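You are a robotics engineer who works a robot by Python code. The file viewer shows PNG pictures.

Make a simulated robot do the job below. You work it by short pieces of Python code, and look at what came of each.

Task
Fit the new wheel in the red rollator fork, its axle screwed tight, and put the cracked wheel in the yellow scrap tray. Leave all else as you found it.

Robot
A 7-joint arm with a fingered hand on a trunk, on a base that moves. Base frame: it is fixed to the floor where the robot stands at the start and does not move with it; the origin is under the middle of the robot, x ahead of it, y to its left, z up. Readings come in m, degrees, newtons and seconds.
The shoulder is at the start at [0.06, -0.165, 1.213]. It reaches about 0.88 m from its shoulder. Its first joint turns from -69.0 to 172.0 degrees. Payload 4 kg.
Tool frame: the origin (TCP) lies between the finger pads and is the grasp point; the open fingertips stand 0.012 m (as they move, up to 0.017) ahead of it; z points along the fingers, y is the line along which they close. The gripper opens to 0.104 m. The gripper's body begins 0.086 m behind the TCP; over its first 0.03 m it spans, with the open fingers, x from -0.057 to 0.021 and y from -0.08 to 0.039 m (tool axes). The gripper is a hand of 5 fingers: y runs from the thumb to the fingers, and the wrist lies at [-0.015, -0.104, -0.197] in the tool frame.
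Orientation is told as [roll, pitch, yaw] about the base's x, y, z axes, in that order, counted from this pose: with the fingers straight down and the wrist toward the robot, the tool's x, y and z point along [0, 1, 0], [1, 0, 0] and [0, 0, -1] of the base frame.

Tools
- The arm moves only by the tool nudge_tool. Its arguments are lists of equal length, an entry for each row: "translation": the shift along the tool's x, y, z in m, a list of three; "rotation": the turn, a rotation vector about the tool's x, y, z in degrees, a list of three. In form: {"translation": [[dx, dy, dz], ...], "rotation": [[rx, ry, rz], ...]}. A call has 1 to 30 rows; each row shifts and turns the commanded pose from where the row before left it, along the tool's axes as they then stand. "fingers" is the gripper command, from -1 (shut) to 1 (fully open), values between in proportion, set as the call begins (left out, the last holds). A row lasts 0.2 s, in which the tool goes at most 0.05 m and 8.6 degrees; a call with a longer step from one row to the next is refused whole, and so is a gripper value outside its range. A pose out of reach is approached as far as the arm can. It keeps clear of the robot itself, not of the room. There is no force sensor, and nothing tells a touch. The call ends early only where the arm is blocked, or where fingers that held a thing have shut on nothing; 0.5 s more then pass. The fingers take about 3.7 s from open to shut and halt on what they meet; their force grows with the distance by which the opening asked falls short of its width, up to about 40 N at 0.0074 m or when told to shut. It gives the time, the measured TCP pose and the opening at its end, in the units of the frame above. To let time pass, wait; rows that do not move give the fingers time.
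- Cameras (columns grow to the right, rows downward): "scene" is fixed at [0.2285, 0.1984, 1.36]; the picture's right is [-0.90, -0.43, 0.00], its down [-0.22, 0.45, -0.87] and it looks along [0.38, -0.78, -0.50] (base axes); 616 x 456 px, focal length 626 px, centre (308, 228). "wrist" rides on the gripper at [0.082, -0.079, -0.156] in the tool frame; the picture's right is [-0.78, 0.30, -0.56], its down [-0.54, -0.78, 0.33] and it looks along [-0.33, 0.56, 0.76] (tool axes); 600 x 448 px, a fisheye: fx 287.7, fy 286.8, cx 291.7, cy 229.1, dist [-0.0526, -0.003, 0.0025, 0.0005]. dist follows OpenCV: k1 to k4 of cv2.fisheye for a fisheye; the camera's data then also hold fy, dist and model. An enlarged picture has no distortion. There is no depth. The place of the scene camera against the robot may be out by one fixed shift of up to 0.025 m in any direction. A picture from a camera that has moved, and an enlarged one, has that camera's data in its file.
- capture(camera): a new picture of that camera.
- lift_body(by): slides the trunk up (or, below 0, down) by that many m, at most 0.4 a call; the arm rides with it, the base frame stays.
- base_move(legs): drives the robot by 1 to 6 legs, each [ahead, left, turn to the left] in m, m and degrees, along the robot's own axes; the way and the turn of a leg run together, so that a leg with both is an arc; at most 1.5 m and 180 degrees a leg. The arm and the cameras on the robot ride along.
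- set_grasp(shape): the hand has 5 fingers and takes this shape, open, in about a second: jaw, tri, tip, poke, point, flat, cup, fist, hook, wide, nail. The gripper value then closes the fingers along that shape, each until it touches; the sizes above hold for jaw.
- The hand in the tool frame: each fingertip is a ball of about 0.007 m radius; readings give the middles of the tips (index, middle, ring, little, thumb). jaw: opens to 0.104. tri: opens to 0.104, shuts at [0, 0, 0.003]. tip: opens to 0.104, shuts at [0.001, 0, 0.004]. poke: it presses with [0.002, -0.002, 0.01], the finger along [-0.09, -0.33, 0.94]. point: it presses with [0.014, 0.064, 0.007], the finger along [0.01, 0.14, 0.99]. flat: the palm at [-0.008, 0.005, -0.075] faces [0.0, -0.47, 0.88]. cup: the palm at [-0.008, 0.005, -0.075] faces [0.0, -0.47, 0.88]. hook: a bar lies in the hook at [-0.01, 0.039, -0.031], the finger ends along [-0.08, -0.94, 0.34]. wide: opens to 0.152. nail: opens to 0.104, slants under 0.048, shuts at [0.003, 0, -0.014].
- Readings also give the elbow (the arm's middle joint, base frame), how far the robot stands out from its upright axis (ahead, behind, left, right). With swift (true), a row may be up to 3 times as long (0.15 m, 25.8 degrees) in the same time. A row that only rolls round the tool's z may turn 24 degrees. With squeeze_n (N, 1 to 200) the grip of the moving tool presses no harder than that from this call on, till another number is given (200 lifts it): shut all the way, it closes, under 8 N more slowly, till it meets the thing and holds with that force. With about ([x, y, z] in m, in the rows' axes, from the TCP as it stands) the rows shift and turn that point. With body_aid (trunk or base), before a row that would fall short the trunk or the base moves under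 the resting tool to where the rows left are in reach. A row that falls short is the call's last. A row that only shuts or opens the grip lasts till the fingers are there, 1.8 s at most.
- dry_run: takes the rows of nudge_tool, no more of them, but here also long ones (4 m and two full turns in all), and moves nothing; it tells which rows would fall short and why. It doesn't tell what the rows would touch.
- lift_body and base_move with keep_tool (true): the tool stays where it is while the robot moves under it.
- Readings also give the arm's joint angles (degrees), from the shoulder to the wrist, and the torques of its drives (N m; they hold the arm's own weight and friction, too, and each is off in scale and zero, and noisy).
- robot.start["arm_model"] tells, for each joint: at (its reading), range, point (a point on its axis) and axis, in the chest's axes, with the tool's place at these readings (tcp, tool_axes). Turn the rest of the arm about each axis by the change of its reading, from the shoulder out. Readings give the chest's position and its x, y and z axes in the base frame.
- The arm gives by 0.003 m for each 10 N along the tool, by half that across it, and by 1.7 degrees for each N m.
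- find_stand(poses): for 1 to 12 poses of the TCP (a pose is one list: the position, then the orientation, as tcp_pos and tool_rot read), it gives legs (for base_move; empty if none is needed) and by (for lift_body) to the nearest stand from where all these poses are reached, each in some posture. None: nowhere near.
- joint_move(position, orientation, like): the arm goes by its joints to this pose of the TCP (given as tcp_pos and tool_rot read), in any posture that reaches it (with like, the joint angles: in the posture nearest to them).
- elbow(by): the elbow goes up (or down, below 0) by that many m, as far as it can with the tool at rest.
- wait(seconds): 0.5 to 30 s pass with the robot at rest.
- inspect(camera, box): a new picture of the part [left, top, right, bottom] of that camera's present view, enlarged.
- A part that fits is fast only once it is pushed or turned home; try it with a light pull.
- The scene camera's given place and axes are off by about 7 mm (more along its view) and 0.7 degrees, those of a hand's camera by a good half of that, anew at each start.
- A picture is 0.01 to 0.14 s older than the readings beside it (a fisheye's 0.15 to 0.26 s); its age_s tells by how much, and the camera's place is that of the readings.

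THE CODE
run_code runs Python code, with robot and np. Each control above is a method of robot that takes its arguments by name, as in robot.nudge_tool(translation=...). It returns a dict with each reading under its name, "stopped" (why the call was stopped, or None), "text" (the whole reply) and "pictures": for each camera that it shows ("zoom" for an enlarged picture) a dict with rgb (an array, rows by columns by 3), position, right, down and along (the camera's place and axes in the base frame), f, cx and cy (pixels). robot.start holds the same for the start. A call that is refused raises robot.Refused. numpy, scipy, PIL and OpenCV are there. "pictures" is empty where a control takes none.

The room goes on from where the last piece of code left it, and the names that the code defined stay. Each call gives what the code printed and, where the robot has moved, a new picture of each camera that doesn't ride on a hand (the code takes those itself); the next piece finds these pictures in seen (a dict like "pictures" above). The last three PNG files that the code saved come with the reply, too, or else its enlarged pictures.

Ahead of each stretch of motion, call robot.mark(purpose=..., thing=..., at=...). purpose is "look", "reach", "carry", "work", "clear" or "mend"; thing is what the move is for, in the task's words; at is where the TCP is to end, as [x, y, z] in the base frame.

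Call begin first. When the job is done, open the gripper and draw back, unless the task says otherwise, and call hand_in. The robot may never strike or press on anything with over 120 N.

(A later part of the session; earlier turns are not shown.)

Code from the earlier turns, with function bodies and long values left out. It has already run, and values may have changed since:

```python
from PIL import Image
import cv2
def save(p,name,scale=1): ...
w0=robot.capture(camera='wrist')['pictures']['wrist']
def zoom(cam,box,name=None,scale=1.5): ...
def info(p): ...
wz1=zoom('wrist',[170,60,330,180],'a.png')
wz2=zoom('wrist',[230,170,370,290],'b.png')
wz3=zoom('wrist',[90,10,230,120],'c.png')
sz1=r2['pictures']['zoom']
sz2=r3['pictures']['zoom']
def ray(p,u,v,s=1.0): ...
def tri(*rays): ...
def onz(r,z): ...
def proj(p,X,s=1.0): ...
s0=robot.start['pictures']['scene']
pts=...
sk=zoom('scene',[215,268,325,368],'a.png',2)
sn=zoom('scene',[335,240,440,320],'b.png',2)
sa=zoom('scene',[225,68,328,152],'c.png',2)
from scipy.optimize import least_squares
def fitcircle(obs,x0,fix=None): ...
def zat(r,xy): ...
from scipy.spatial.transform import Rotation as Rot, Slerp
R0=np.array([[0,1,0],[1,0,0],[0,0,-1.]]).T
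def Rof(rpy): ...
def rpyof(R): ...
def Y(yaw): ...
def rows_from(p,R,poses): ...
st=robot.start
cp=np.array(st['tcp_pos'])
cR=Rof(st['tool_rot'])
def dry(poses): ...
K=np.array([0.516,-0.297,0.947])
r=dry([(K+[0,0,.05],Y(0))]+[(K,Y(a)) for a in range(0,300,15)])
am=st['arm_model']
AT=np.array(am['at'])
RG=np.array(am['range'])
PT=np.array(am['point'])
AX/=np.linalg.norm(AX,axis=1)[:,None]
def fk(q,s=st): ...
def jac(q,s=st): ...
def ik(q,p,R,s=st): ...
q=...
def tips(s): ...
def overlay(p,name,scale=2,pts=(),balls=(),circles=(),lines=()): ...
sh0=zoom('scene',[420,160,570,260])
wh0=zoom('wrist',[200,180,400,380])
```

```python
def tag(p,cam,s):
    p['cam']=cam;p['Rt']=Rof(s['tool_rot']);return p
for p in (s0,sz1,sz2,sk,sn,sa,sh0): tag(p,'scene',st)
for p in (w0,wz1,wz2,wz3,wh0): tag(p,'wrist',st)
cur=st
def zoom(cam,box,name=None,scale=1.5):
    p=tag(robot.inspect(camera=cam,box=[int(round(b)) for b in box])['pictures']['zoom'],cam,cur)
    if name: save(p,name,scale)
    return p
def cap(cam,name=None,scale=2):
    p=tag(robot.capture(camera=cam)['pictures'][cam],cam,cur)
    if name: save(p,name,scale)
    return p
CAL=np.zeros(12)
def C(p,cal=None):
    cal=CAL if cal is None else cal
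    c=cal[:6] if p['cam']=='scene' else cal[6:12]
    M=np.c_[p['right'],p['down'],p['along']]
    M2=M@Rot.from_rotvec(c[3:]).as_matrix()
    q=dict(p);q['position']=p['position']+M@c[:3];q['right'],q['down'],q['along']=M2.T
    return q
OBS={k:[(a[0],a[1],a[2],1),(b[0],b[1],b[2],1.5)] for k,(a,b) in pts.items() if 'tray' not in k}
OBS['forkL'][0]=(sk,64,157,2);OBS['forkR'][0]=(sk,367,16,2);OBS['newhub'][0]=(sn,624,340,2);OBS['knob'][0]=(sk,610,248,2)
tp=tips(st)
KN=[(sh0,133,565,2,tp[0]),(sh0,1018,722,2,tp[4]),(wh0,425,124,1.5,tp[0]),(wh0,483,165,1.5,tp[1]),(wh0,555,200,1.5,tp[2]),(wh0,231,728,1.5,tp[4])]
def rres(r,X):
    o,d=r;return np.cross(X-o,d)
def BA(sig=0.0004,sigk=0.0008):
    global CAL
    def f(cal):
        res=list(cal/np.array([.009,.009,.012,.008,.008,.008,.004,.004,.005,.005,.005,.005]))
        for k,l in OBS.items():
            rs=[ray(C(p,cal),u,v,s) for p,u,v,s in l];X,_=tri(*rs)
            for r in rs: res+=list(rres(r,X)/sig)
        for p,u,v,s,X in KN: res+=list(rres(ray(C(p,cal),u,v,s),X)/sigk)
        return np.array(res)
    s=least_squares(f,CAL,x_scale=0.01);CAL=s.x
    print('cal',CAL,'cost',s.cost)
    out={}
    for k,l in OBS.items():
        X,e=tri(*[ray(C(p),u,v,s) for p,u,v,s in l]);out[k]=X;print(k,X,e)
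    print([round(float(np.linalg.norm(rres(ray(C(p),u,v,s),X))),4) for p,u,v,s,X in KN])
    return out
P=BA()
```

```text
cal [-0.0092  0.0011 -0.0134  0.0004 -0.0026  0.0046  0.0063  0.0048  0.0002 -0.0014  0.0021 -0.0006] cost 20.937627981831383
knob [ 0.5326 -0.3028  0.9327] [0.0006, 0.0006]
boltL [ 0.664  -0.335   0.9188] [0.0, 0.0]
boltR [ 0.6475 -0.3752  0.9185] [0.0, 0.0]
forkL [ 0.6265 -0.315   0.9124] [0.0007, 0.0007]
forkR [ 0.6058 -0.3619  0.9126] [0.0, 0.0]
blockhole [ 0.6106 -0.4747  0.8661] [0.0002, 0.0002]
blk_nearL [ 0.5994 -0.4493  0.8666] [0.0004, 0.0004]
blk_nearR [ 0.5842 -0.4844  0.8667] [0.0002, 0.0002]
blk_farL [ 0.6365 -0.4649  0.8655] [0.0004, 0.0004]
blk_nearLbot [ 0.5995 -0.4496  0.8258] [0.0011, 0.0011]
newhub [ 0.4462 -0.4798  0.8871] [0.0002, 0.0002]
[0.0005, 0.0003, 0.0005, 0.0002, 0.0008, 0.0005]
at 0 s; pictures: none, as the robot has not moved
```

```python
LOG=[]
def show(r):
    print('t',r['t'],'stop',r['stopped'],'tcp',r['tcp_pos'],'rot',r['tool_rot'],'open',r['opening'])
    print('  cmd',cp,rpyof(cR).round(1),'err',(np.array(r['tcp_pos'])-cp).round(4))
    print('  tips',r['fingertips']);print('  q',r['joint angles'],'tau',r['joint torques'])
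def send(poses,verbose=True,**kw):
    global cp,cR,cur
    for i in range(0,len(poses),30):
        ch=poses[i:i+30]
        T,W=rows_from(cp,cR,ch)
        T=np.round(T,6).tolist();W=np.round(W,4).tolist()
        r=robot.nudge_tool(translation=T,rotation=W,**kw)
        cp,cR=np.array(ch[-1][0],float),ch[-1][1];cur=r;LOG.append(r)
        if r['stopped']:
            print('STOPPED',r['text']);cp=np.array(r['tcp_pos']);cR=Rof(r['tool_rot']);break
    if verbose: show(r)
    return r
def path(wps,v=0.035,w=8.0,start=None,ease=True,nmin=2):
    # waypoints -> eased rows
    ps=[(cp,cR) if start is None else start]+[(np.array(a,float),b) for a,b in wps]
    L=[max(np.linalg.norm(b[0]-a[0])/v,np.degrees(Rot.from_matrix(a[1].T@b[1]).magnitude())/w,1e-6) for a,b in zip(ps,ps[1:])]
    S=np.r_[0,np.cumsum(L)]
    n=max(nmin,int(np.ceil(S[-1]+(1 if ease else 0)-1e-6)))
    wt=np.ones(n)
    if ease: wt[0]=wt[-1]=0.5
    ss=np.cumsum(wt)/wt.sum()*S[-1]
    sl=Slerp(S,Rot.from_matrix([p[1] for p in ps]));PP=np.array([p[0] for p in ps])
    return [(np.array([np.interp(s,S,PP[:,k]) for k in range(3)]),sl(min(s,S[-1])).as_matrix()) for s in ss]
def fo(o): return float(np.clip(o/0.104*2-1,-1,1))
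def hold(n=1): return [(cp.copy(),cR.copy())]*n
H=np.array([0.526,-0.301,1.0])
robot.mark(purpose='reach',thing='axle knob',at=[0.526,-0.301,0.942])
r=robot.set_grasp(shape='tri');cur=r;show(r)
r=send(path([(H,Y(-90))]),fingers=fo(0.062))
print(r['text'],r['pictures'].keys())
w1=cap('wrist','a.png');st1=cur
```

```text
t 0.9 stop None tcp [0.314, -0.4145, 1.0168] rot [0.1, 0.1, 0.0] open 0.1019
  cmd [ 0.3143 -0.415   1.0171] [ 0.1  0.1 -0. ] err [-0.0003  0.0005 -0.0003]
  tips [[0.009, 0.0583, 0.0031], [-0.0092, 0.0588, 0.0034], [-0.0245, -0.0078, -0.0504], [-0.0373, -0.0076, -0.0553], [-0.0002, -0.0593, 0.0019]]
  q [5.5, 145.9, -56.1, 132.7, 72.5, 10.0, 45.6] tau [4.69, 9.74, 2.03, -2.66, 0.07, 0.71, -0.09]
t 4.8 stop None tcp [0.5272, -0.3006, 0.9987] rot [0.0, 0.1, -89.8] open 0.0617
  cmd [ 0.526 -0.301  1.   ] [  0.   0. -90.] err [ 0.0012  0.0004 -0.0013]
  tips [[0.0076, 0.038, 0.0039], [-0.0093, 0.0381, 0.0038], [-0.0247, -0.0064, -0.0559], [-0.0353, -0.008, -0.0624], [0.0, -0.0394, 0.0024]]
  q [89.0, 52.3, -91.0, 101.5, 62.9, -115.5, 133.4] tau [16.92, 0.1, 6.42, 0.89, -0.48, -0.28, -0.06]
t: 4.8
tcp_pos: [0.5272, -0.3006, 0.9987]
tool_rot: [0.0, 0.1, -89.8]
opening: 0.0617
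shape: tri
fingertips: [[0.0076, 0.038, 0.0039], [-0.0093, 0.0381, 0.0038], [-0.0247, -0.0064, -0.0559], [-0.0353, -0.008, -0.0624], [0.0, -0.0394, 0.0024]]
joint angles: [89.0, 52.3, -91.0, 101.5, 62.9, -115.5, 133.4]
joint torques: [16.92, 0.1, 6.42, 0.89, -0.48, -0.28, -0.06]
elbow: [0.2855, -0.4211, 1.2073]
joints allow a turn about the tool's z of: [50.0, -280.0]
trunk travel left (down, up): [-0.708, 0.202]
robot x, y, heading: [-0.0015, 0.0008, -0.2]
stands out: [0.564, 0.24, 0.24, 0.494]
chest position: [0.0029, -0.0033, 1.213]
chest axes: [[1.0, 0.0, -0.0025], [0.0, 1.0, 0.003], [0.0025, -0.003, 1.0]] dict_keys([])
at 5 s; pictures: scene, a.png
```

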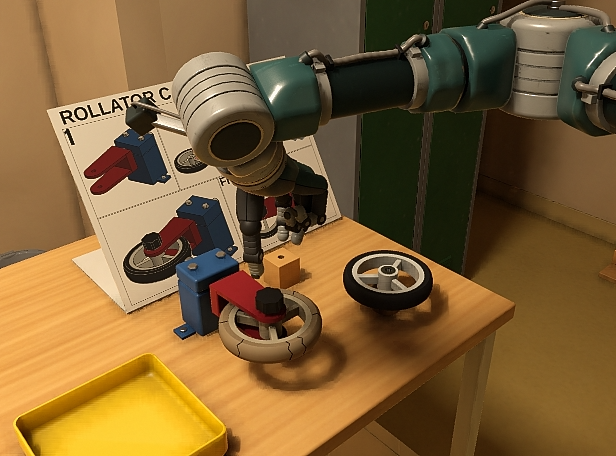

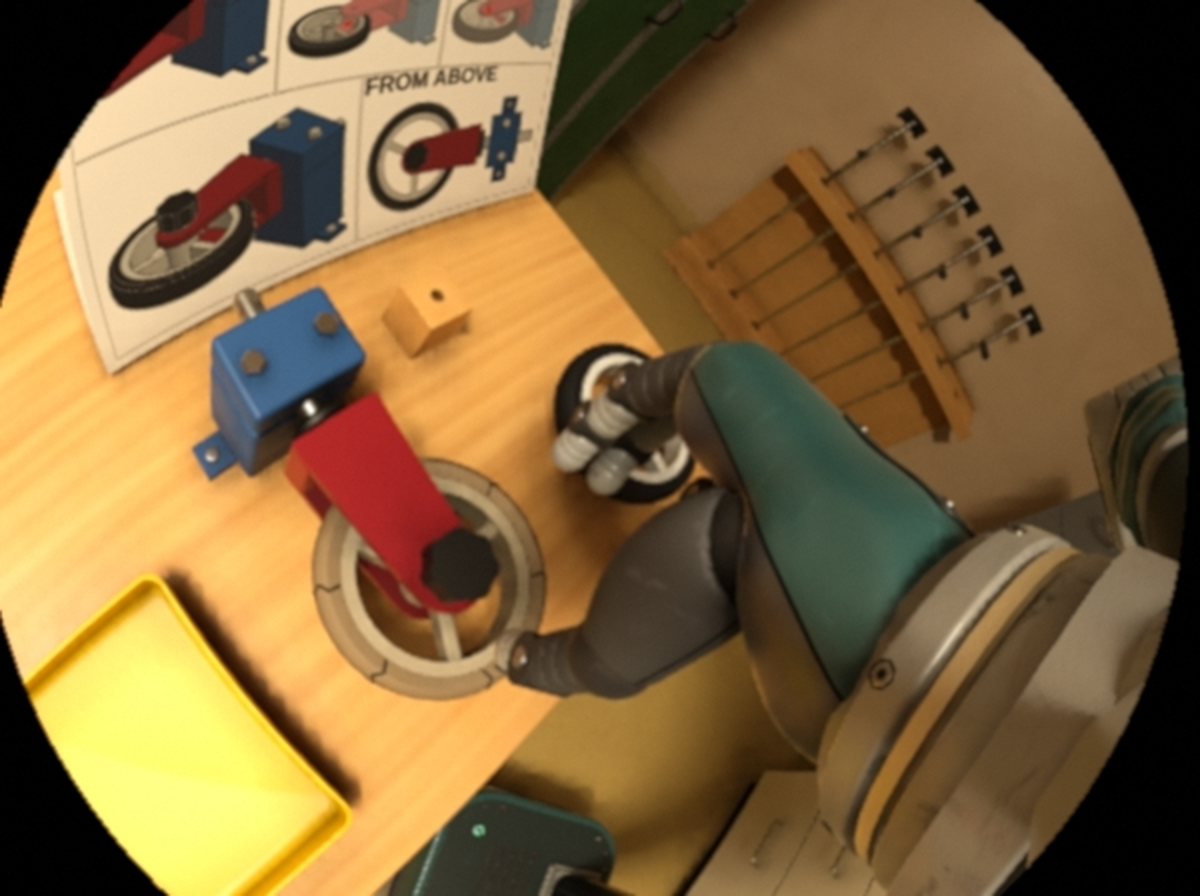

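```python
w1a=zoom('wrist',[95,125,245,250],'a.png',1.5)
w1b=zoom('wrist',[150,200,330,360],'b.png',1.5)
sh1=zoom('scene',[215,200,325,290]);overlay(C(sh1),'c.png',2,balls=tips(cur))
```

```text
at 5 s; pictures: a.png, b.png, c.png
```

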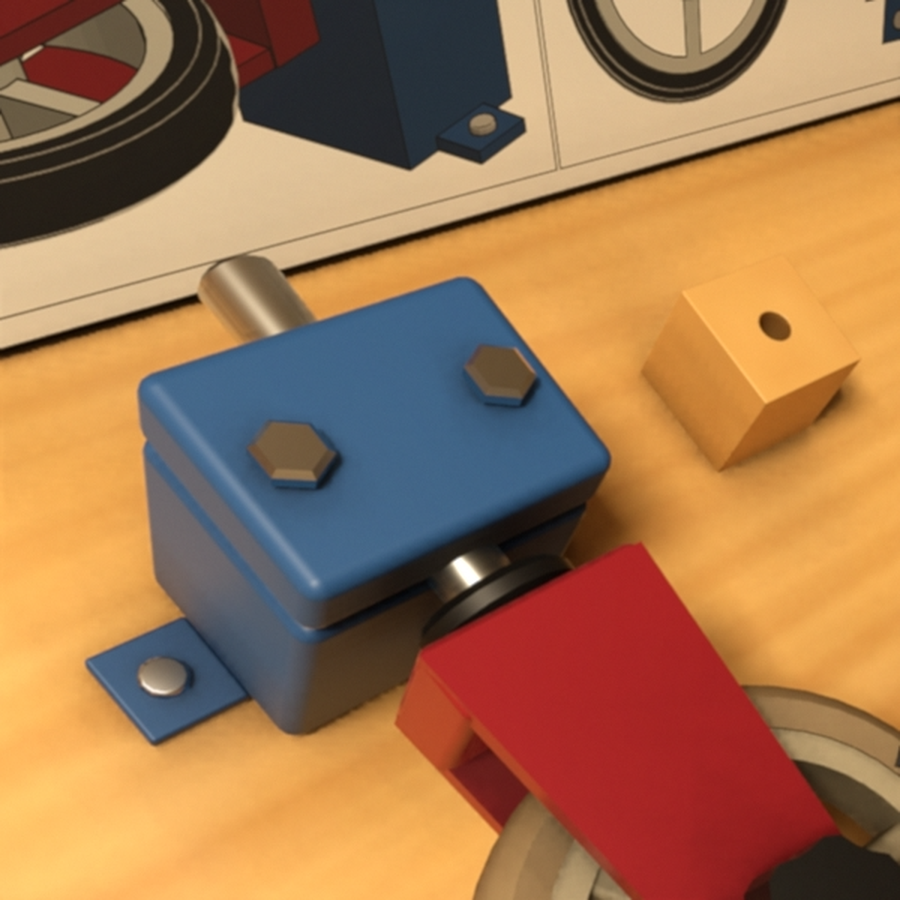

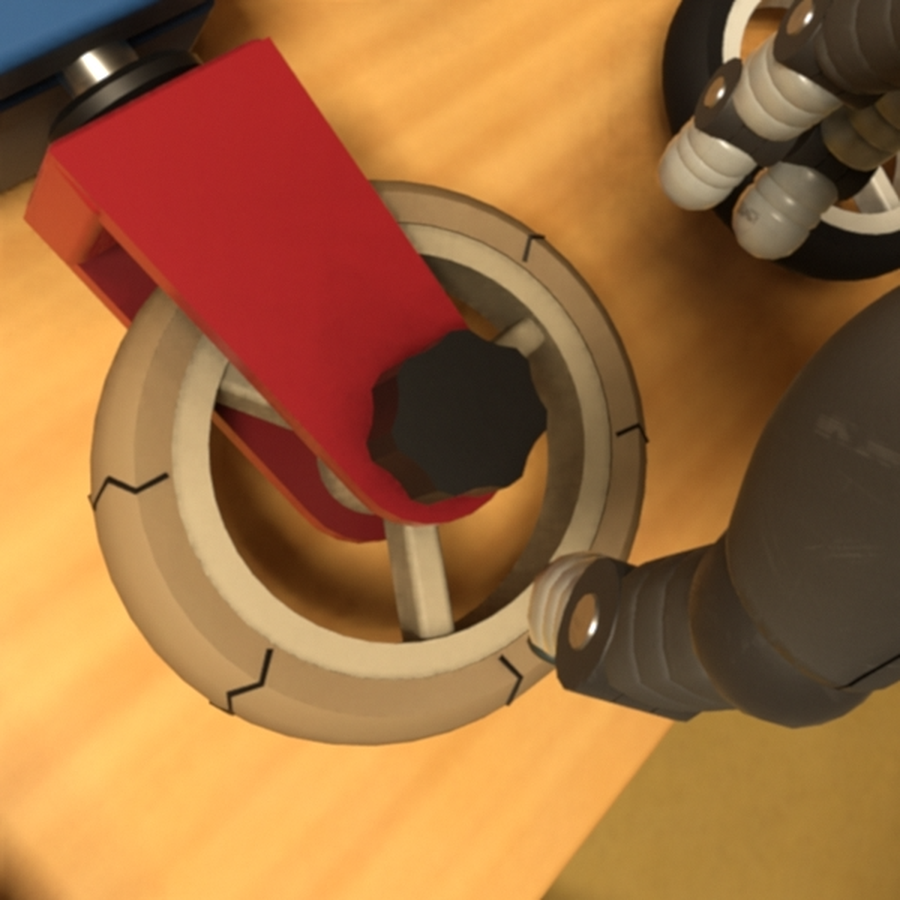

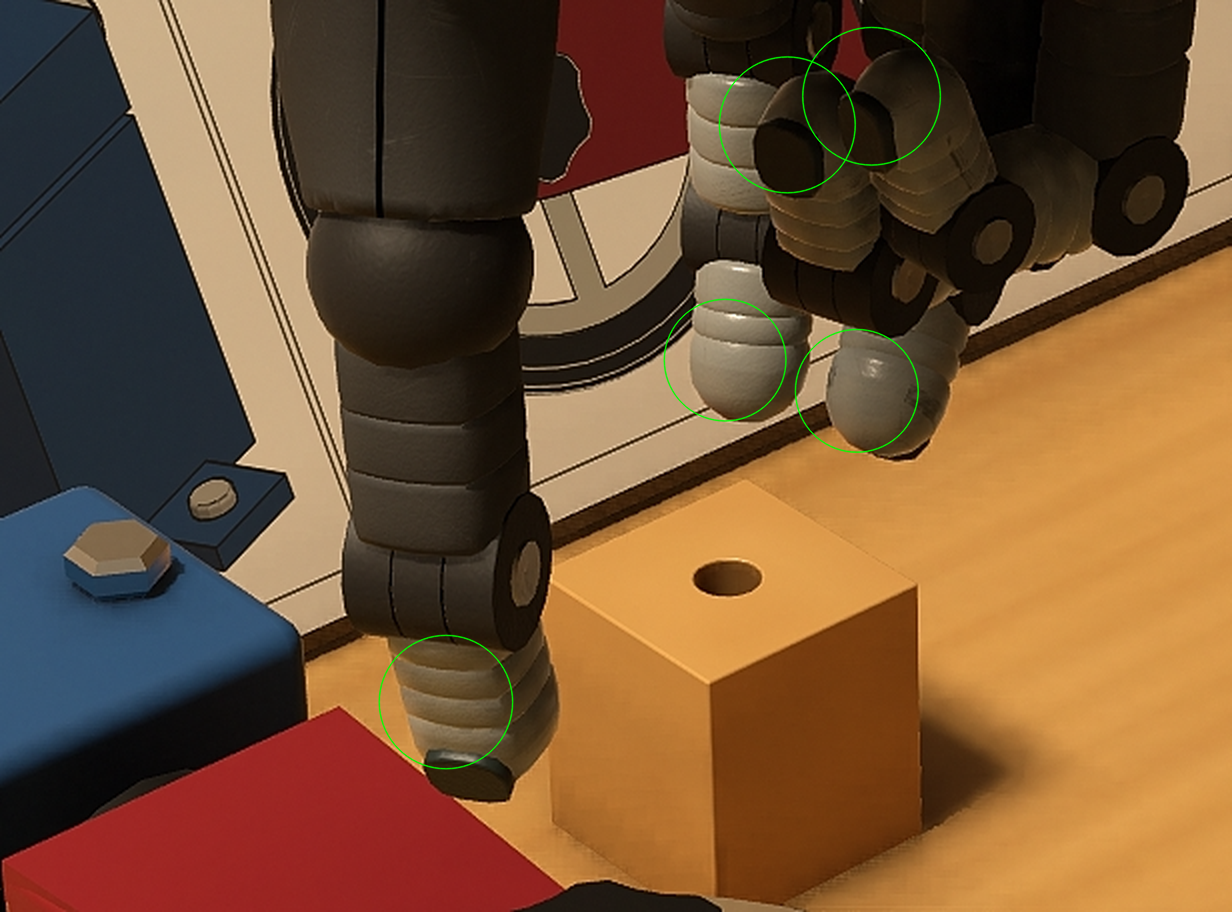

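```python
OBS['boltL'].append((w1a,292,451,1.5));OBS['boltR'].append((w1a,501,371,1.5));OBS['boltR'][0]=(sh1,119,546,2)
OBS['forkL'].append((w1a,421,652,1.5));OBS['forkR'].append((w1a,641,543,1.5))
OBS['blockhole'][0]=(sh1,727,578,2);OBS['blockhole'].append((w1a,775,326,1.5))
OBS['blk_nearL'][0]=(sh1,711,683,2);OBS['blk_nearL'].append((w1a,765,403,1.5))
OBS['blk_nearR'][0]=(sh1,917,584,2);OBS['blk_nearR'].append((w1a,859,360,1.5))
OBS['blk_farL'].append((w1a,682,293,1.5));OBS['blk_nearLbot'].append((w1a,720,470,1.5))
OBS['knob'].append((w1b,469,412,1.5))
OBS['crackA']=[(sk,229,486,2),(w1b,167,476,1.5),(wz1,343,323,1.5)]
OBS['crackB']=[(sk,374,649,2),(w1b,270,650,1.5),(wz1,221,326,1.5)]
OBS['crackC']=[(sk,759,670,2),(w1b,502,658,1.5),(wz1,192,461,1.5)]
OBS['crackE']=[(sk,1003,427,2),(w1b,617,434,1.5),(wz1,373,618,1.5)]
OBS['crackF']=[(sk,827,243,2),(w1b,526,260,1.5),(wz1,510,597,1.5)]
tp=tips(cur)
KN+=[(sh1,749,362,2,tp[0]),(sh1,887,396,2,tp[1]),(sh1,484,712,2,tp[4]),(w1b,695,174,1.5,tp[0]),(w1b,768,223,1.5,tp[1])]
P=BA()
```

```text
cal [-0.0117  0.0008 -0.0191  0.001  -0.0025  0.0058  0.0052  0.0041 -0.003  -0.0028  0.007  -0.0021] cost 45.05374771959271
knob [ 0.5359 -0.3022  0.9317] [0.001, 0.0013, 0.0005]
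boltL [ 0.6679 -0.3343  0.9184] [0.0004, 0.0002, 0.0004]
boltR [ 0.651  -0.3751  0.9181] [0.0001, 0.0001, 0.0002]
forkL [ 0.6298 -0.3144  0.9121] [0.0005, 0.0003, 0.0003]
forkR [ 0.6089 -0.3616  0.9123] [0.0003, 0.0002, 0.0002]
blockhole [ 0.6146 -0.4767  0.865 ] [0.0005, 0.0002, 0.0005]
blk_nearL [ 0.6041 -0.4512  0.8645] [0.0005, 0.0003, 0.0003]
blk_nearR [ 0.5886 -0.4869  0.8645] [0.0003, 0.0003, 0.0004]
blk_farL [ 0.6403 -0.4663  0.8646] [0.0005, 0.0004, 0.0002]
blk_nearLbot [ 0.6037 -0.4512  0.8235] [0.0013, 0.0012, 0.0003]
newhub [ 0.4484 -0.4816  0.8855] [0.0, 0.0]
crackA [ 0.5777 -0.2726  0.9018] [0.0004, 0.0003, 0.0006]
crackB [ 0.5436 -0.2521  0.9019] [0.0003, 0.0001, 0.0004]
crackC [ 0.4976 -0.2694  0.9016] [0.0003, 0.0004, 0.0004]
crackE [ 0.4913 -0.3268  0.9018] [0.0003, 0.0002, 0.0003]
crackF [ 0.5311 -0.3538  0.9018] [0.0003, 0.0002, 0.0002]
[0.0008, 0.0005, 0.0003, 0.0007, 0.0009, 0.0007, 0.0004, 0.001, 0.0014, 0.001, 0.0008]
at 5 s; pictures: none, as the robot has not moved
```

```python
def fitc(obs,x0,fix=None): return fitcircle([(C(p),s,l) for p,s,l in obs],x0,fix)
CIR={
'newrim':([(sn,2,[(213,355),(600,155),(1036,410),(660,608),(300,507),(900,232),(350,198),(930,549)]),(wz2,1.5,[(232,430),(365,269),(450,694),(598,530),(290,598),(270,320),(560,644)])],[.448,-.48,.88,.048]),
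'newrimin':([(sn,2,[(270,360),(600,186),(977,400),(660,579),(845,547),(365,503)]),(wz2,1.5,[(261,430),(355,301),(445,662),(573,530),(302,568)])],[.448,-.48,.88,.042]),
'newbear':([(sn,2,[(538,337),(622,293),(711,344),(628,387)]),(wz2,1.5,[(401,462),(432,422),(476,474),(445,513)])],[.448,-.48,.885,.01]),
'newbore':([(sn,2,[(587,339),(622,320),(661,342),(626,360)]),(wz2,1.5,[(423,465),(436,449),(455,470),(442,486)])],[.448,-.481,.885,.004]),
'oldrim':([(sk,2,[(238,460),(620,690),(995,440),(825,257),(295,347),(375,640),(865,622)]),(wz1,1.5,[(186,400),(275,318),(415,623),(524,540),(222,508),(510,594),(300,583)]),(w1b,1.5,[(171,460),(385,679),(610,450),(400,223),(522,266),(273,645),(498,651)])],[.536,-.302,.90,.048]),
'oldrimin':([(sk,2,[(291,460),(610,659),(943,440),(745,267)]),(wz1,1.5,[(212,410),(285,342),(410,603),(501,530)]),(w1b,1.5,[(209,450),(385,643),(583,450),(421,255)])],[.536,-.302,.90,.042]),
'knob':([(sk,2,[(482,275),(565,324),(680,316),(739,255),(700,191),(605,173),(505,208)]),(wz1,1.5,[(385,337),(437,359),(468,408),(448,447),(392,447),(358,409),(351,355)]),(w1b,1.5,[(457,330),(523,353),(547,420),(515,483),(445,494),(397,445),(398,375)])],[.536,-.302,.932,.016])}
def allc():
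    global CC
    CC={}
    for k,(o,x0) in CIR.items():
        CC[k],e=fitc(o,x0);print(k,CC[k],round(e,4))
allc()
cs=[CC['knob'],CC['oldrim'],CC['oldrimin'],[*CC['oldrim'][:2],CC['oldrim'][2]-0.0105,0.0625]]
overlay(C(sk),'a.png',2,circles=cs);overlay(C(w1b),'b.png',1.5,circles=cs)
w1k=zoom('wrist',[195,245,270,320]);overlay(C(w1k),'c.png',1.5,circles=cs[:1],pts=[CC['knob'][:3]])
```

```text
newrim [ 0.4487 -0.482   0.8805  0.0495] 0.0003
newrimin [ 0.4487 -0.4821  0.88    0.0426] 0.0003
newbear [ 0.4485 -0.4818  0.8854  0.0104] 0.0002
newbore [ 0.4485 -0.482   0.8852  0.0044] 0.0001
oldrim [ 0.5364 -0.3028  0.9009  0.0498] 0.0004
oldrimin [ 0.5363 -0.3025  0.9003  0.0427] 0.0002
knob [ 0.5359 -0.3031  0.9318  0.0174] 0.001
at 5 s; pictures: a.png, b.png, c.png
```

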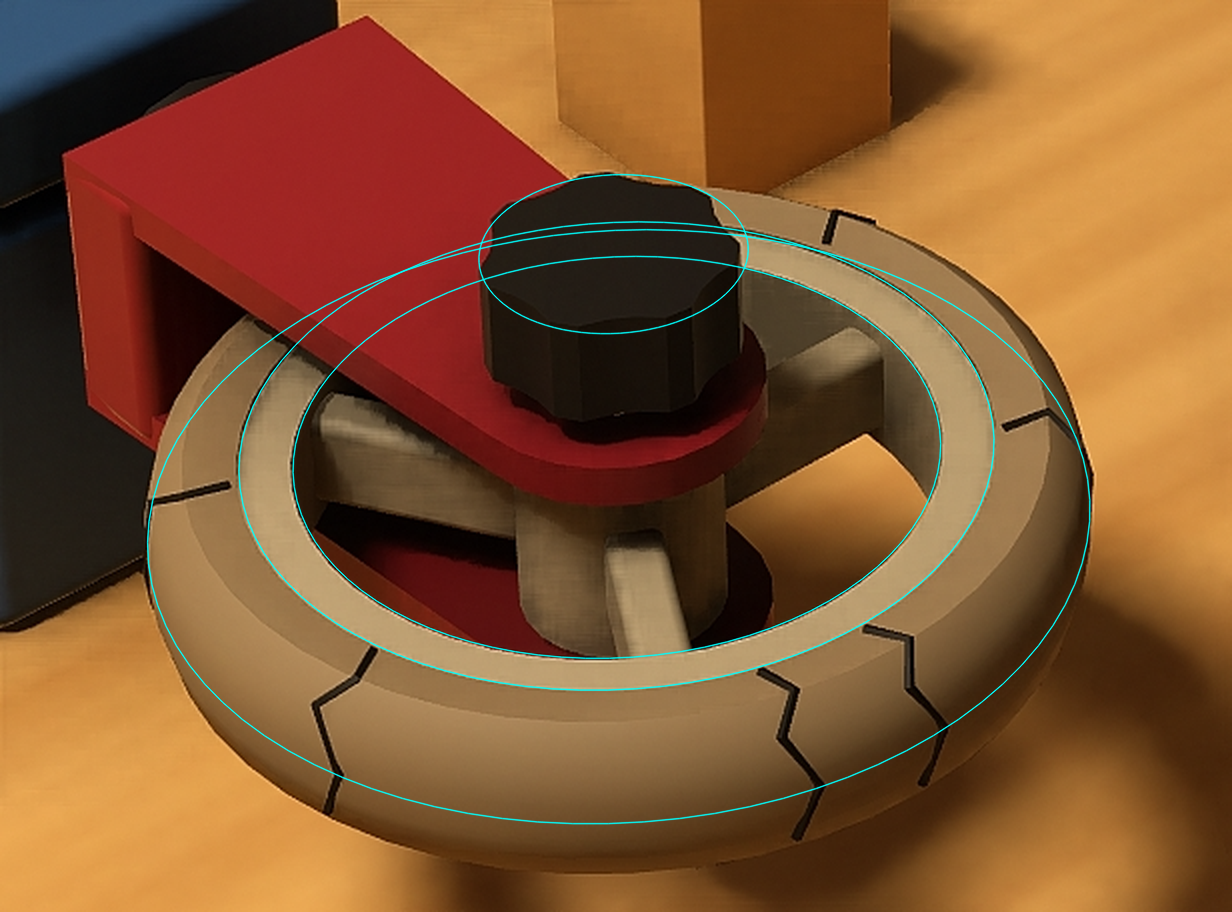

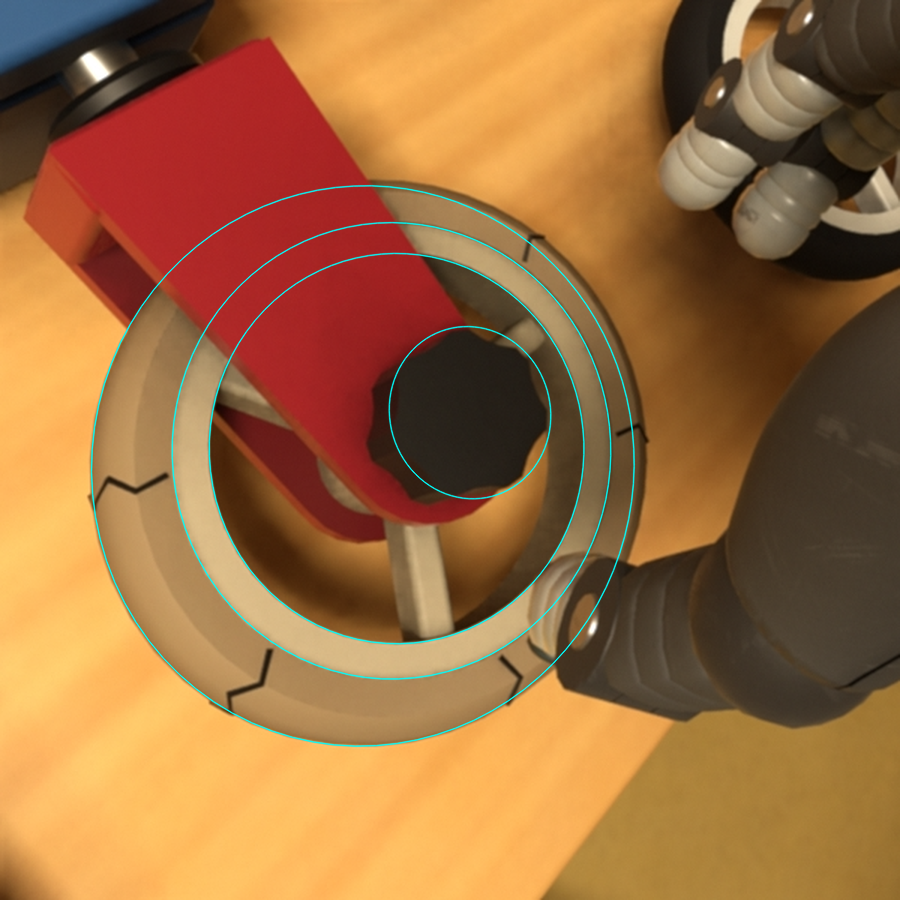

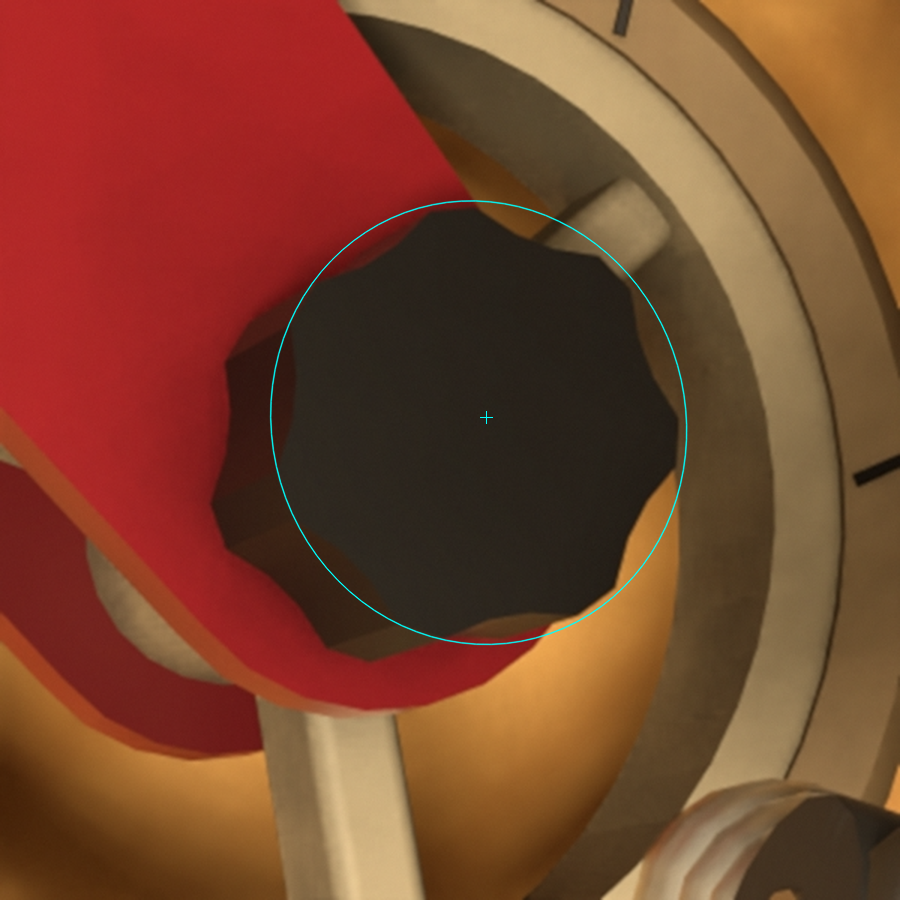

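```python
AXY=np.array([0.5363,-0.3026])
for uv in [(452,210),(616,271),(678,444),(597,603),(407,630)]:
    X=onz(ray(C(w1k),*uv,1.5),0.932)[:2]-AXY;a=np.degrees(np.arctan2(X[1],X[0]));print(X,np.linalg.norm(X),a,a%(360/7))
for uv in [(565,324),(683,314),(739,255),(700,191),(605,173),(505,208),(484,277)]:
    X=onz(ray(C(sk),*uv,2),0.932)[:2]-AXY;a=np.degrees(np.arctan2(X[1],X[0]));print(X,np.linalg.norm(X),a,a%(360/7))
Q=onz(ray(C(sk),565,324,2),0.932);print('knob bottom',zat(ray(C(sk),568,420,2),Q[:2]))
Q=onz(ray(C(sk),64,157,2),0.912);print('fork bottom',zat(ray(C(sk),89,404,2),Q[:2]))
Q=onz(ray(C(sk),620,467,2),0.912);print('plate bottom',zat(ray(C(sk),621,506,2),Q[:2]))
K=np.r_[AXY,0.928]
r=dry([(K,Y(a)) for a in range(-105,150,10)])
```

```text
[ 0.0095 -0.0138] 0.01679772717307378 -55.47338702741472 47.383755829728145
[-0.0051 -0.0165] 0.017256372249906594 -107.0932510471735 47.192463238540796
[-0.016  -0.0063] 0.017168010789631285 -158.5715209992075 47.142764715078215
[-0.015   0.0084] 0.017157851257313627 150.78231321464688 47.925170357504015
[-0.0018  0.0171] 0.017227909320887653 96.02681073918639 44.59823931061496
[-0.0025  0.016 ] 0.01620114385802121 98.76347938699813 47.3349079584267
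[-0.015   0.0078] 0.016928298444418902 152.73727635068815 49.88013349354529
[-0.0156 -0.0066] 0.016927502501060055 -157.23221035862846 48.48207535565726
[-0.0044 -0.017 ] 0.01753428166755104 -104.40788471586094 49.87782956985335
[ 0.0089 -0.0153] 0.01767297836129635 -59.67819732962785 43.17894552751501
[ 0.017  -0.0027] 0.017181060519759792 -9.148981273154035 42.279590155417395
[0.0119 0.0117] 0.01663768489382941 44.484846499316795 44.484846499316795
knob bottom [ 0.534  -0.2865  0.9167]
fork bottom [ 0.6295 -0.3138  0.8692]
plate bottom [ 0.5265 -0.286   0.9057]
every row is in reach
fingertips at the last pose, as now bent (base frame): [[0.501, -0.287, 0.925], [0.511, -0.273, 0.925], [0.557, -0.286, 0.985], [0.564, -0.277, 0.991], [0.569, -0.325, 0.926]]
at 5 s; pictures: scene
```

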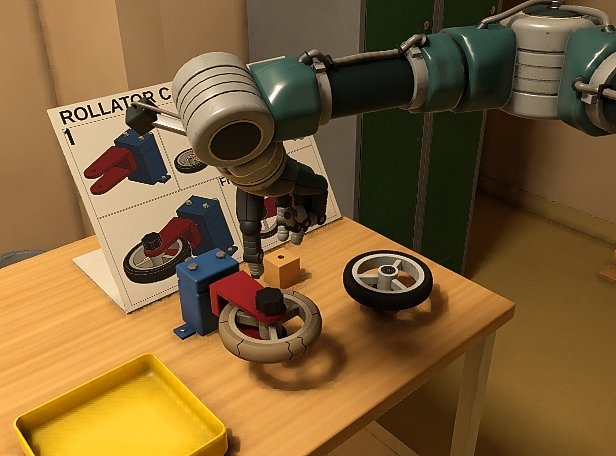

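```python
OFF=np.array([-0.0005,0.0007,0])
def kp(yaw,z,xy=None):
    R=Y(yaw);return (np.r_[AXY if xy is None else xy,z]-R@OFF,R)
robot.mark(purpose='reach',thing='axle knob',at=kp(-107,0.928)[0].tolist())
r=send(path([kp(-107,0.96),kp(-107,0.928)],v=0.02))
pre=r
r=send(hold(1),fingers=-1)
print(r['text'])
wg=zoom('wrist',[215,200,345,330]);overlay(C(wg),'a.png',1.5,circles=[[*AXY,0.932,0.017]],balls=tips(cur)[[0,1,4]])
sg=zoom('scene',[220,260,322,336]);overlay(C(sg),'b.png',2,circles=[[*AXY,0.932,0.017]],balls=tips(cur)[[0,1,4]])
```

```text
t 6.2 stop None tcp [0.5379, -0.3021, 0.9288] rot [-0.3, 0.0, -106.9] open 0.0617
  cmd [ 0.537  -0.3021  0.928 ] [   0.    0. -107.] err [ 0.0009 -0.      0.0008]
  tips [[0.0076, 0.038, 0.0039], [-0.0093, 0.0381, 0.0038], [-0.0247, -0.0064, -0.0559], [-0.0353, -0.008, -0.0624], [0.0, -0.0394, 0.0024]]
  q [89.5, 45.6, -103.1, 89.0, 71.5, -108.9, 149.5] tau [17.78, 0.08, 6.36, 0.59, -0.43, -0.31, -0.09]
t 8.3 stop None tcp [0.5375, -0.3021, 0.9287] rot [-0.3, 0.1, -106.8] open 0.0229
  cmd [ 0.537  -0.3021  0.928 ] [   0.    0. -107.] err [ 0.0005 -0.      0.0007]
  tips [[0.0094, 0.0196, 0.0042], [-0.0088, 0.0196, 0.0028], [-0.0243, -0.0073, -0.0588], [-0.0362, -0.0076, -0.0656], [0.0002, -0.0196, 0.0027]]
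  q [89.4, 45.6, -103.1, 89.1, 71.4, -108.9, 149.4] tau [19.11, -0.35, 6.37, 0.36, -0.43, -0.32, -0.03]
t: 8.3
tcp_pos: [0.5375, -0.3021, 0.9287]
tool_rot: [-0.3, 0.1, -106.8]
opening: 0.0229
shape: tri
fingertips: [[0.0094, 0.0196, 0.0042], [-0.0088, 0.0196, 0.0028], [-0.0243, -0.0073, -0.0588], [-0.0362, -0.0076, -0.0656], [0.0002, -0.0196, 0.0027]]
joint angles: [89.4, 45.6, -103.1, 89.1, 71.4, -108.9, 149.4]
joint torques: [19.11, -0.35, 6.37, 0.36, -0.43, -0.32, -0.03]
elbow: [0.3114, -0.3948, 1.201]
joints allow a turn about the tool's z of: [30.0, -300.0]
trunk travel left (down, up): [-0.708, 0.202]
robot x, y, heading: [-0.0015, 0.0008, -0.2]
stands out: [0.612, 0.24, 0.24, 0.472]
chest position: [0.0029, -0.0035, 1.21]
chest axes: [[1.0, 0.0001, -0.0028], [0.0, 1.0, 0.0031], [0.0028, -0.0031, 1.0]]
at 8 s; pictures: scene, a.png, b.png
```

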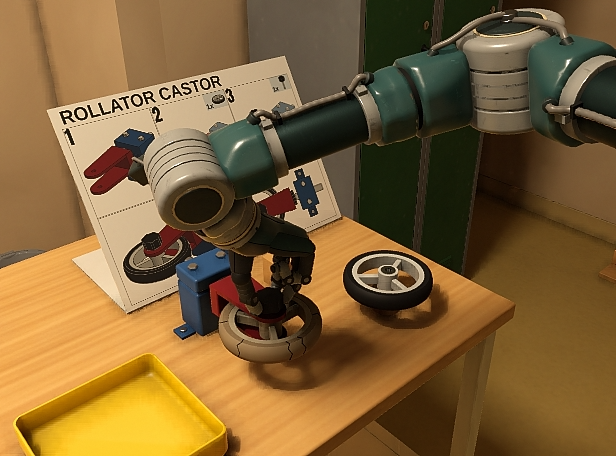

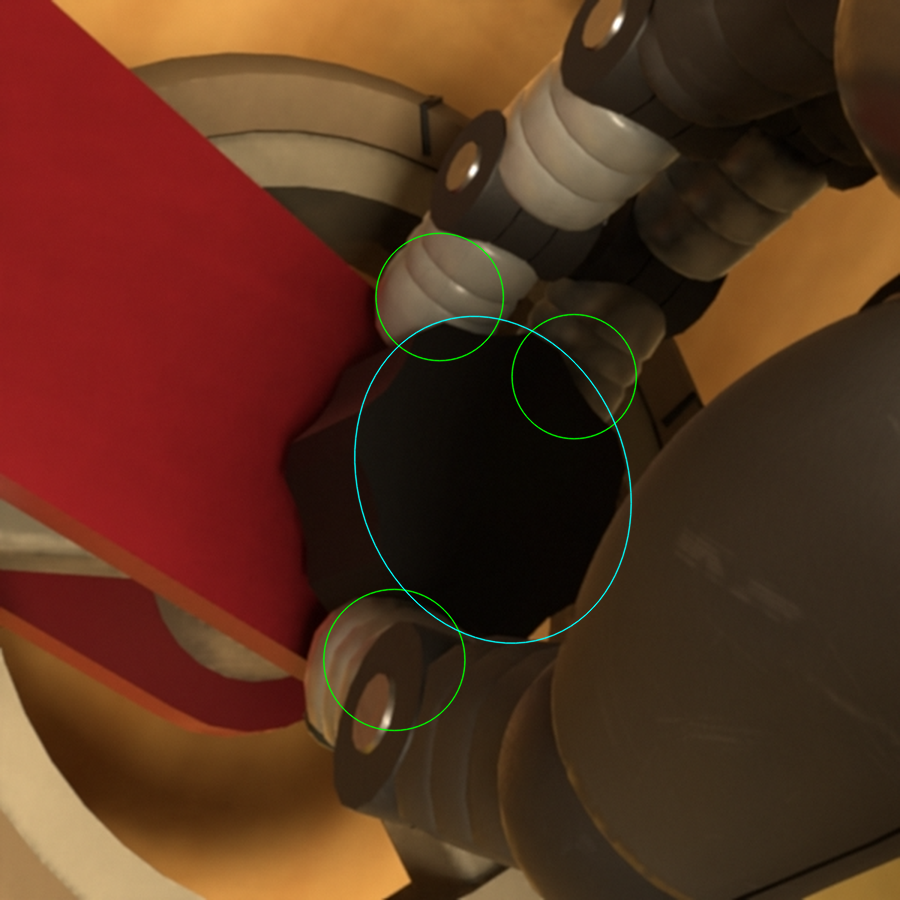

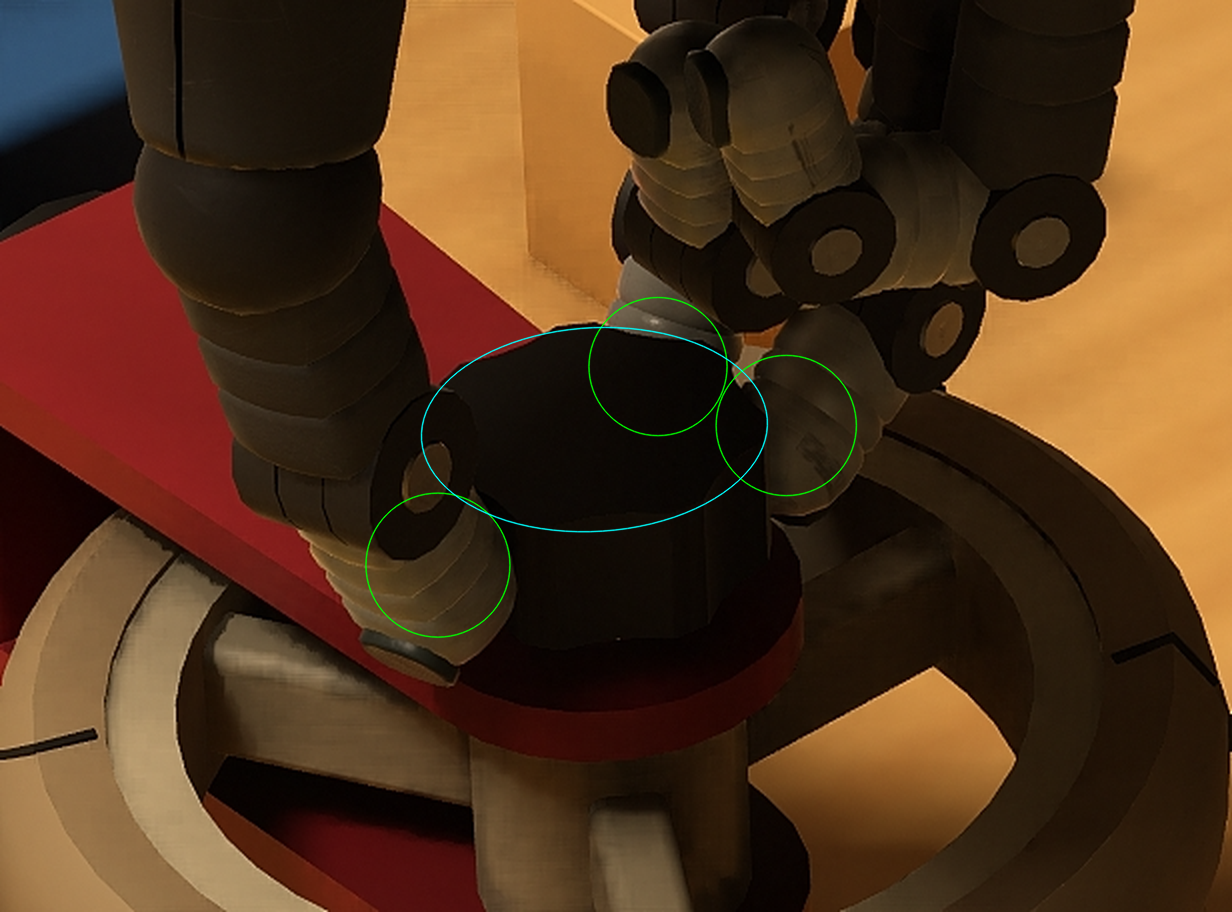

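```python
def bright(p,g=0.55):
    q=dict(p);q['rgb']=(255*(p['rgb']/255.)**g).astype(np.uint8);return q
def turn(a0,a1,z0,z1,w=8.4,xy=None):
    n=int(np.ceil(abs(a1-a0)/w))+1
    wt=np.ones(n);wt[0]=wt[-1]=0.5;f=np.cumsum(wt)/wt.sum()
    return [kp(a0+(a1-a0)*s,z0+(z1-z0)*s,xy) for s in f]
def lookknob(z=0.932):
    global wg,sg
    wg=zoom('wrist',[215,200,345,330]);overlay(bright(C(wg)),'a.png',1.5,circles=[[*AXY,z,0.017]])
    sg=zoom('scene',[220,260,322,336]);overlay(bright(C(sg)),'b.png',2,circles=[[*AXY,z,0.017]])
wg0,sg0=wg,sg
robot.mark(purpose='work',thing='axle knob (unscrew)',at=kp(-77,0.928)[0].tolist())
r=send(turn(-107,-77,0.928,0.9281,w=6))
lookknob()
```

```text
t 10.0 stop None tcp [0.5375, -0.3034, 0.9282] rot [-0.2, -0.3, -77.2] open 0.018
  cmd [ 0.5366 -0.3018  0.9281] [  0.   0. -77.] err [ 0.0009 -0.0016  0.0001]
  tips [[0.0108, 0.0173, 0.0038], [-0.012, 0.0157, 0.0024], [-0.0241, -0.0046, -0.0666], [-0.0372, -0.0061, -0.0714], [0.0093, -0.0191, 0.0018]]
  q [91.5, 52.3, -106.8, 102.0, 58.4, -98.2, 129.0] tau [17.66, -1.96, 7.01, 1.47, -0.65, 0.72, -0.14]
at 10 s; pictures: scene, a.png, b.png
```

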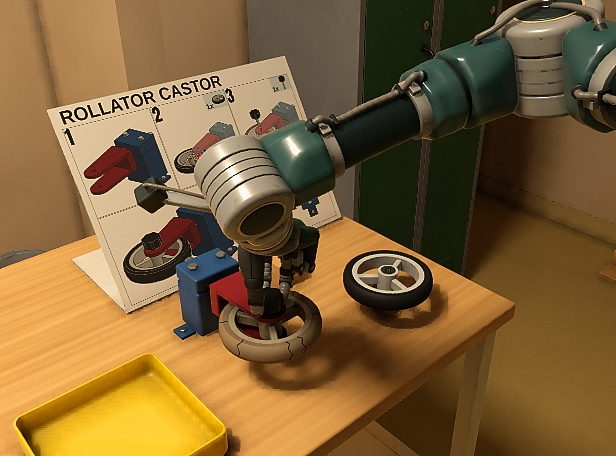

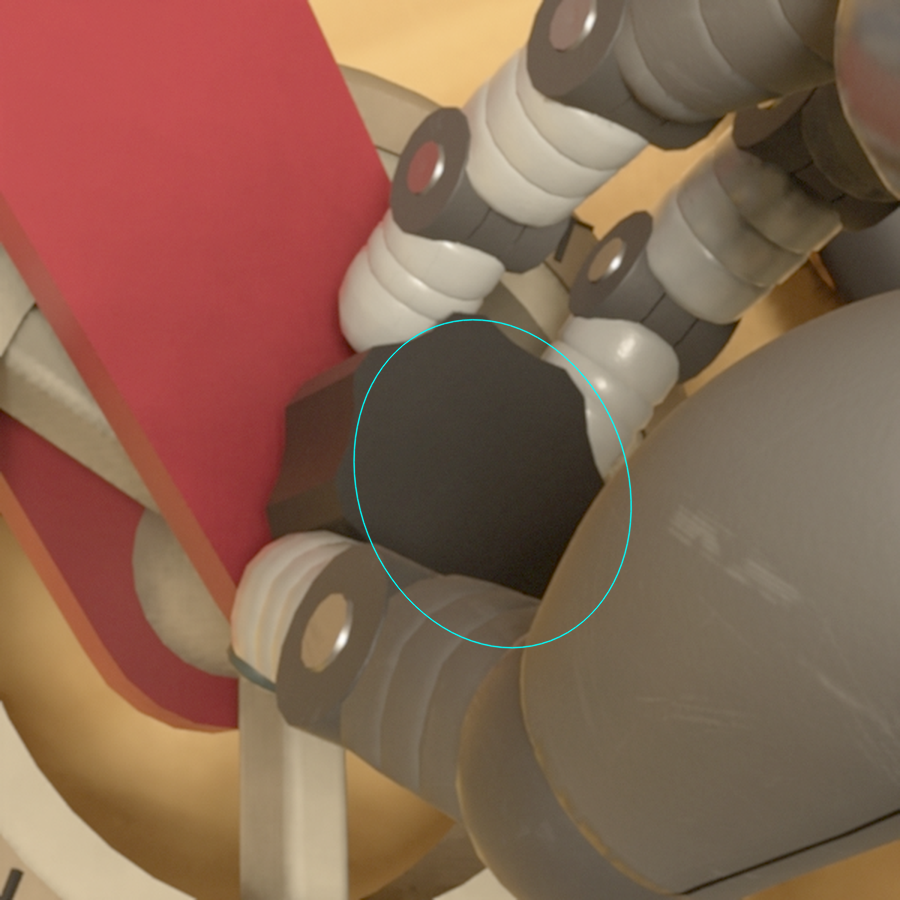

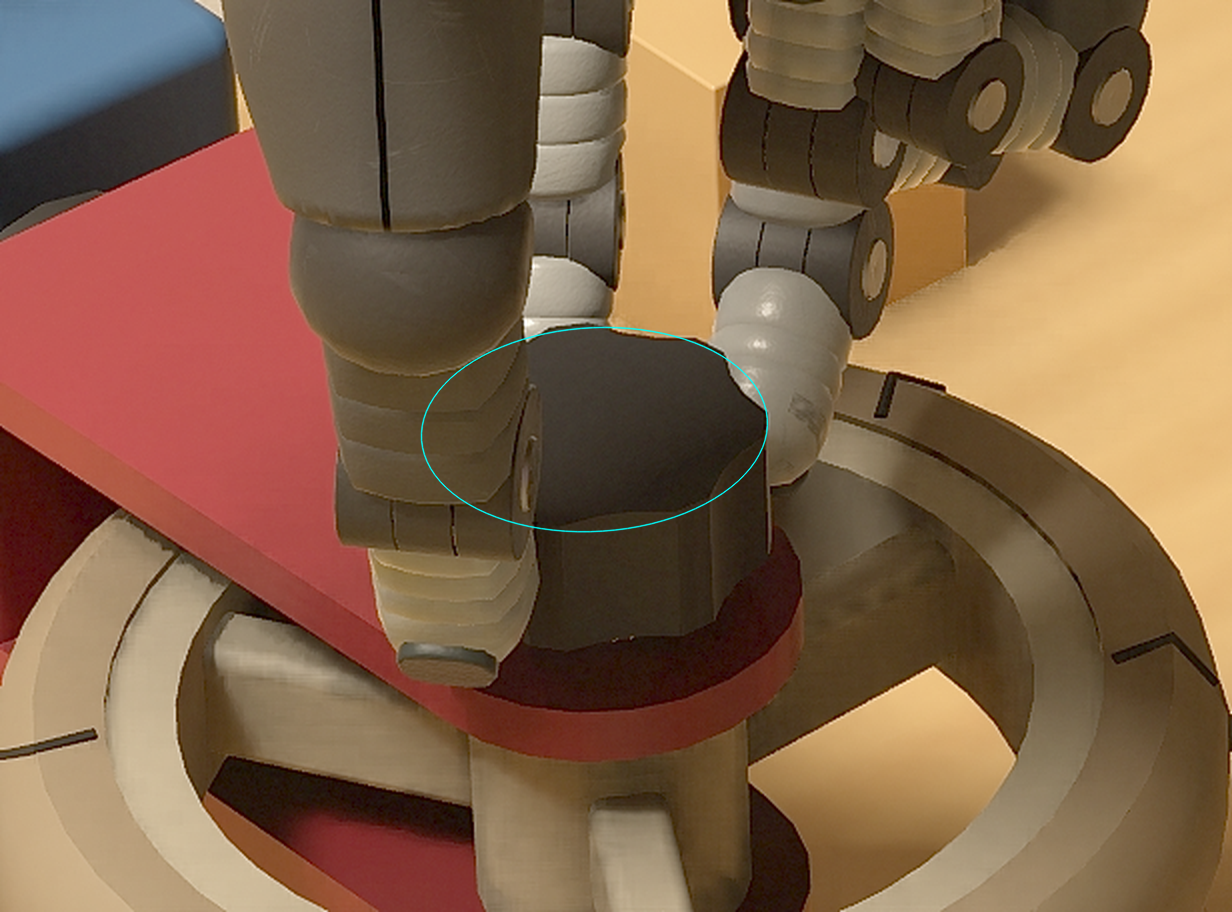

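```python
FREE=[st,st1,pre]
def greg(s):
    q=s['joint angles'];p,R,ps,ax=fk(q,s);g=np.array([0,0,9.81])
    def pm(X,n): return np.array([ax[i]@np.cross(X-ps[i],g) if i<n else 0 for i in range(7)])
    def mom(v,n): return np.array([ax[i]@np.cross(v,g) if i<n else 0 for i in range(7)])
    return np.c_[pm((ps[1]+ps[3])/2,3),pm((ps[3]+ps[5])/2,4),pm(ps[5],4),mom(R[:,0]*.1,7),mom(R[:,1]*.1,7),mom(R[:,2]*.1,7),np.eye(7)]
def fitg():
    global TH
    A=np.vstack([greg(s) for s in FREE]);b=np.concatenate([s['joint torques'] for s in FREE])
    w=np.tile(1/np.array([.5,.5,.25,.25,.07,.07,.05]),len(FREE))
    pr=np.array([2,1.5,1.5,0,0.5,0.8]+[0]*7);ps=np.array([2,2,2,.5,.5,.5,.5,.5,.3,.3,.1,.1,.1])
    TH=np.linalg.lstsq(np.vstack([A*w[:,None],np.diag(1/ps)]),np.r_[b*w,pr/ps],rcond=None)[0]
    print(TH);print((b-A@TH).reshape(-1,7).round(2))
def wrench(s):
    d=np.array(s['joint torques'])-greg(s)@TH;J=jac(s['joint angles'],s);w=1/np.array([.5,.5,.25,.25,.07,.07,.05])
    A=J.T*w[:,None];F=np.linalg.lstsq(A,d*w,rcond=None)[0];R=Rof(s['tool_rot'])
    print('dtau',d.round(2),'F on world',F[:3].round(1),'tool',(R.T@F[:3]).round(1),'M',F[3:].round(2),'sd',np.sqrt(np.diag(np.linalg.inv(A.T@A))).round(2))
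    return F
fitg()
for s in LOG: wrench(s)
print(cur['text'])
```

```text
[ 3.2212  2.4227  0.9031  0.0639  0.7057  0.7878  0.6972 -0.2447 -0.4953  0.4423 -0.0083  0.1906 -0.1057]
[[-0.05 -0.65 -0.12 -0.38  0.    0.05 -0.01]
 [ 0.68  0.18 -0.27  0.37  0.03 -0.03  0.01]
 [ 0.07  0.23  0.05  0.32 -0.04  0.07 -0.02]]
dtau [ 0.68  0.18 -0.27  0.37  0.03 -0.03  0.01] F on world [-2.  -0.2  0.1] tool [-2.   0.2 -0.1] M [ 0.04 -0.35  0.17] sd [1.46 1.07 0.64 0.23 0.29 0.17]
dtau [ 0.07  0.23  0.05  0.32 -0.04  0.07 -0.02] F on world [-1.9 -0.5  0.4] tool [-1.6  1.  -0.4] M [ 0.16 -0.43  0.25] sd [1.6  0.95 0.72 0.23 0.33 0.17]
dtau [ 1.41 -0.21  0.06  0.08 -0.04  0.06  0.04] F on world [-0.3  0.1  1. ] tool [-0.3 -0.1 -1. ] M [ 0.08 -0.14  0.04] sd [1.6  0.95 0.72 0.23 0.33 0.17]
dtau [ 1.51 -1.5   0.48  1.04 -0.07  0.93 -0.07] F on world [-0.3  1.8  0. ] tool [ 0.1 -1.9 -0. ] M [ 0.26 -0.5   0.49] sd [1.43 1.07 0.77 0.26 0.28 0.18]
t: 10.0
tcp_pos: [0.5375, -0.3034, 0.9282]
tool_rot: [-0.2, -0.3, -77.2]
opening: 0.018
shape: tri
fingertips: [[0.0108, 0.0173, 0.0038], [-0.012, 0.0157, 0.0024], [-0.0241, -0.0046, -0.0666], [-0.0372, -0.0061, -0.0714], [0.0093, -0.0191, 0.0018]]
joint angles: [91.5, 52.3, -106.8, 102.0, 58.4, -98.2, 129.0]
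joint torques: [17.66, -1.96, 7.01, 1.47, -0.65, 0.72, -0.14]
elbow: [0.2847, -0.4217, 1.2148]
joints allow a turn about the tool's z of: [60.0, -270.0]
trunk travel left (down, up): [-0.708, 0.202]
robot x, y, heading: [-0.0014, 0.0007, -0.2]
stands out: [0.569, 0.24, 0.24, 0.501]
chest position: [0.0029, -0.0038, 1.2131]
chest axes: [[1.0, -0.0002, -0.002], [0.0002, 1.0, 0.0037], [0.002, -0.0037, 1.0]]
at 10 s; pictures: none, as the robot has not moved
```

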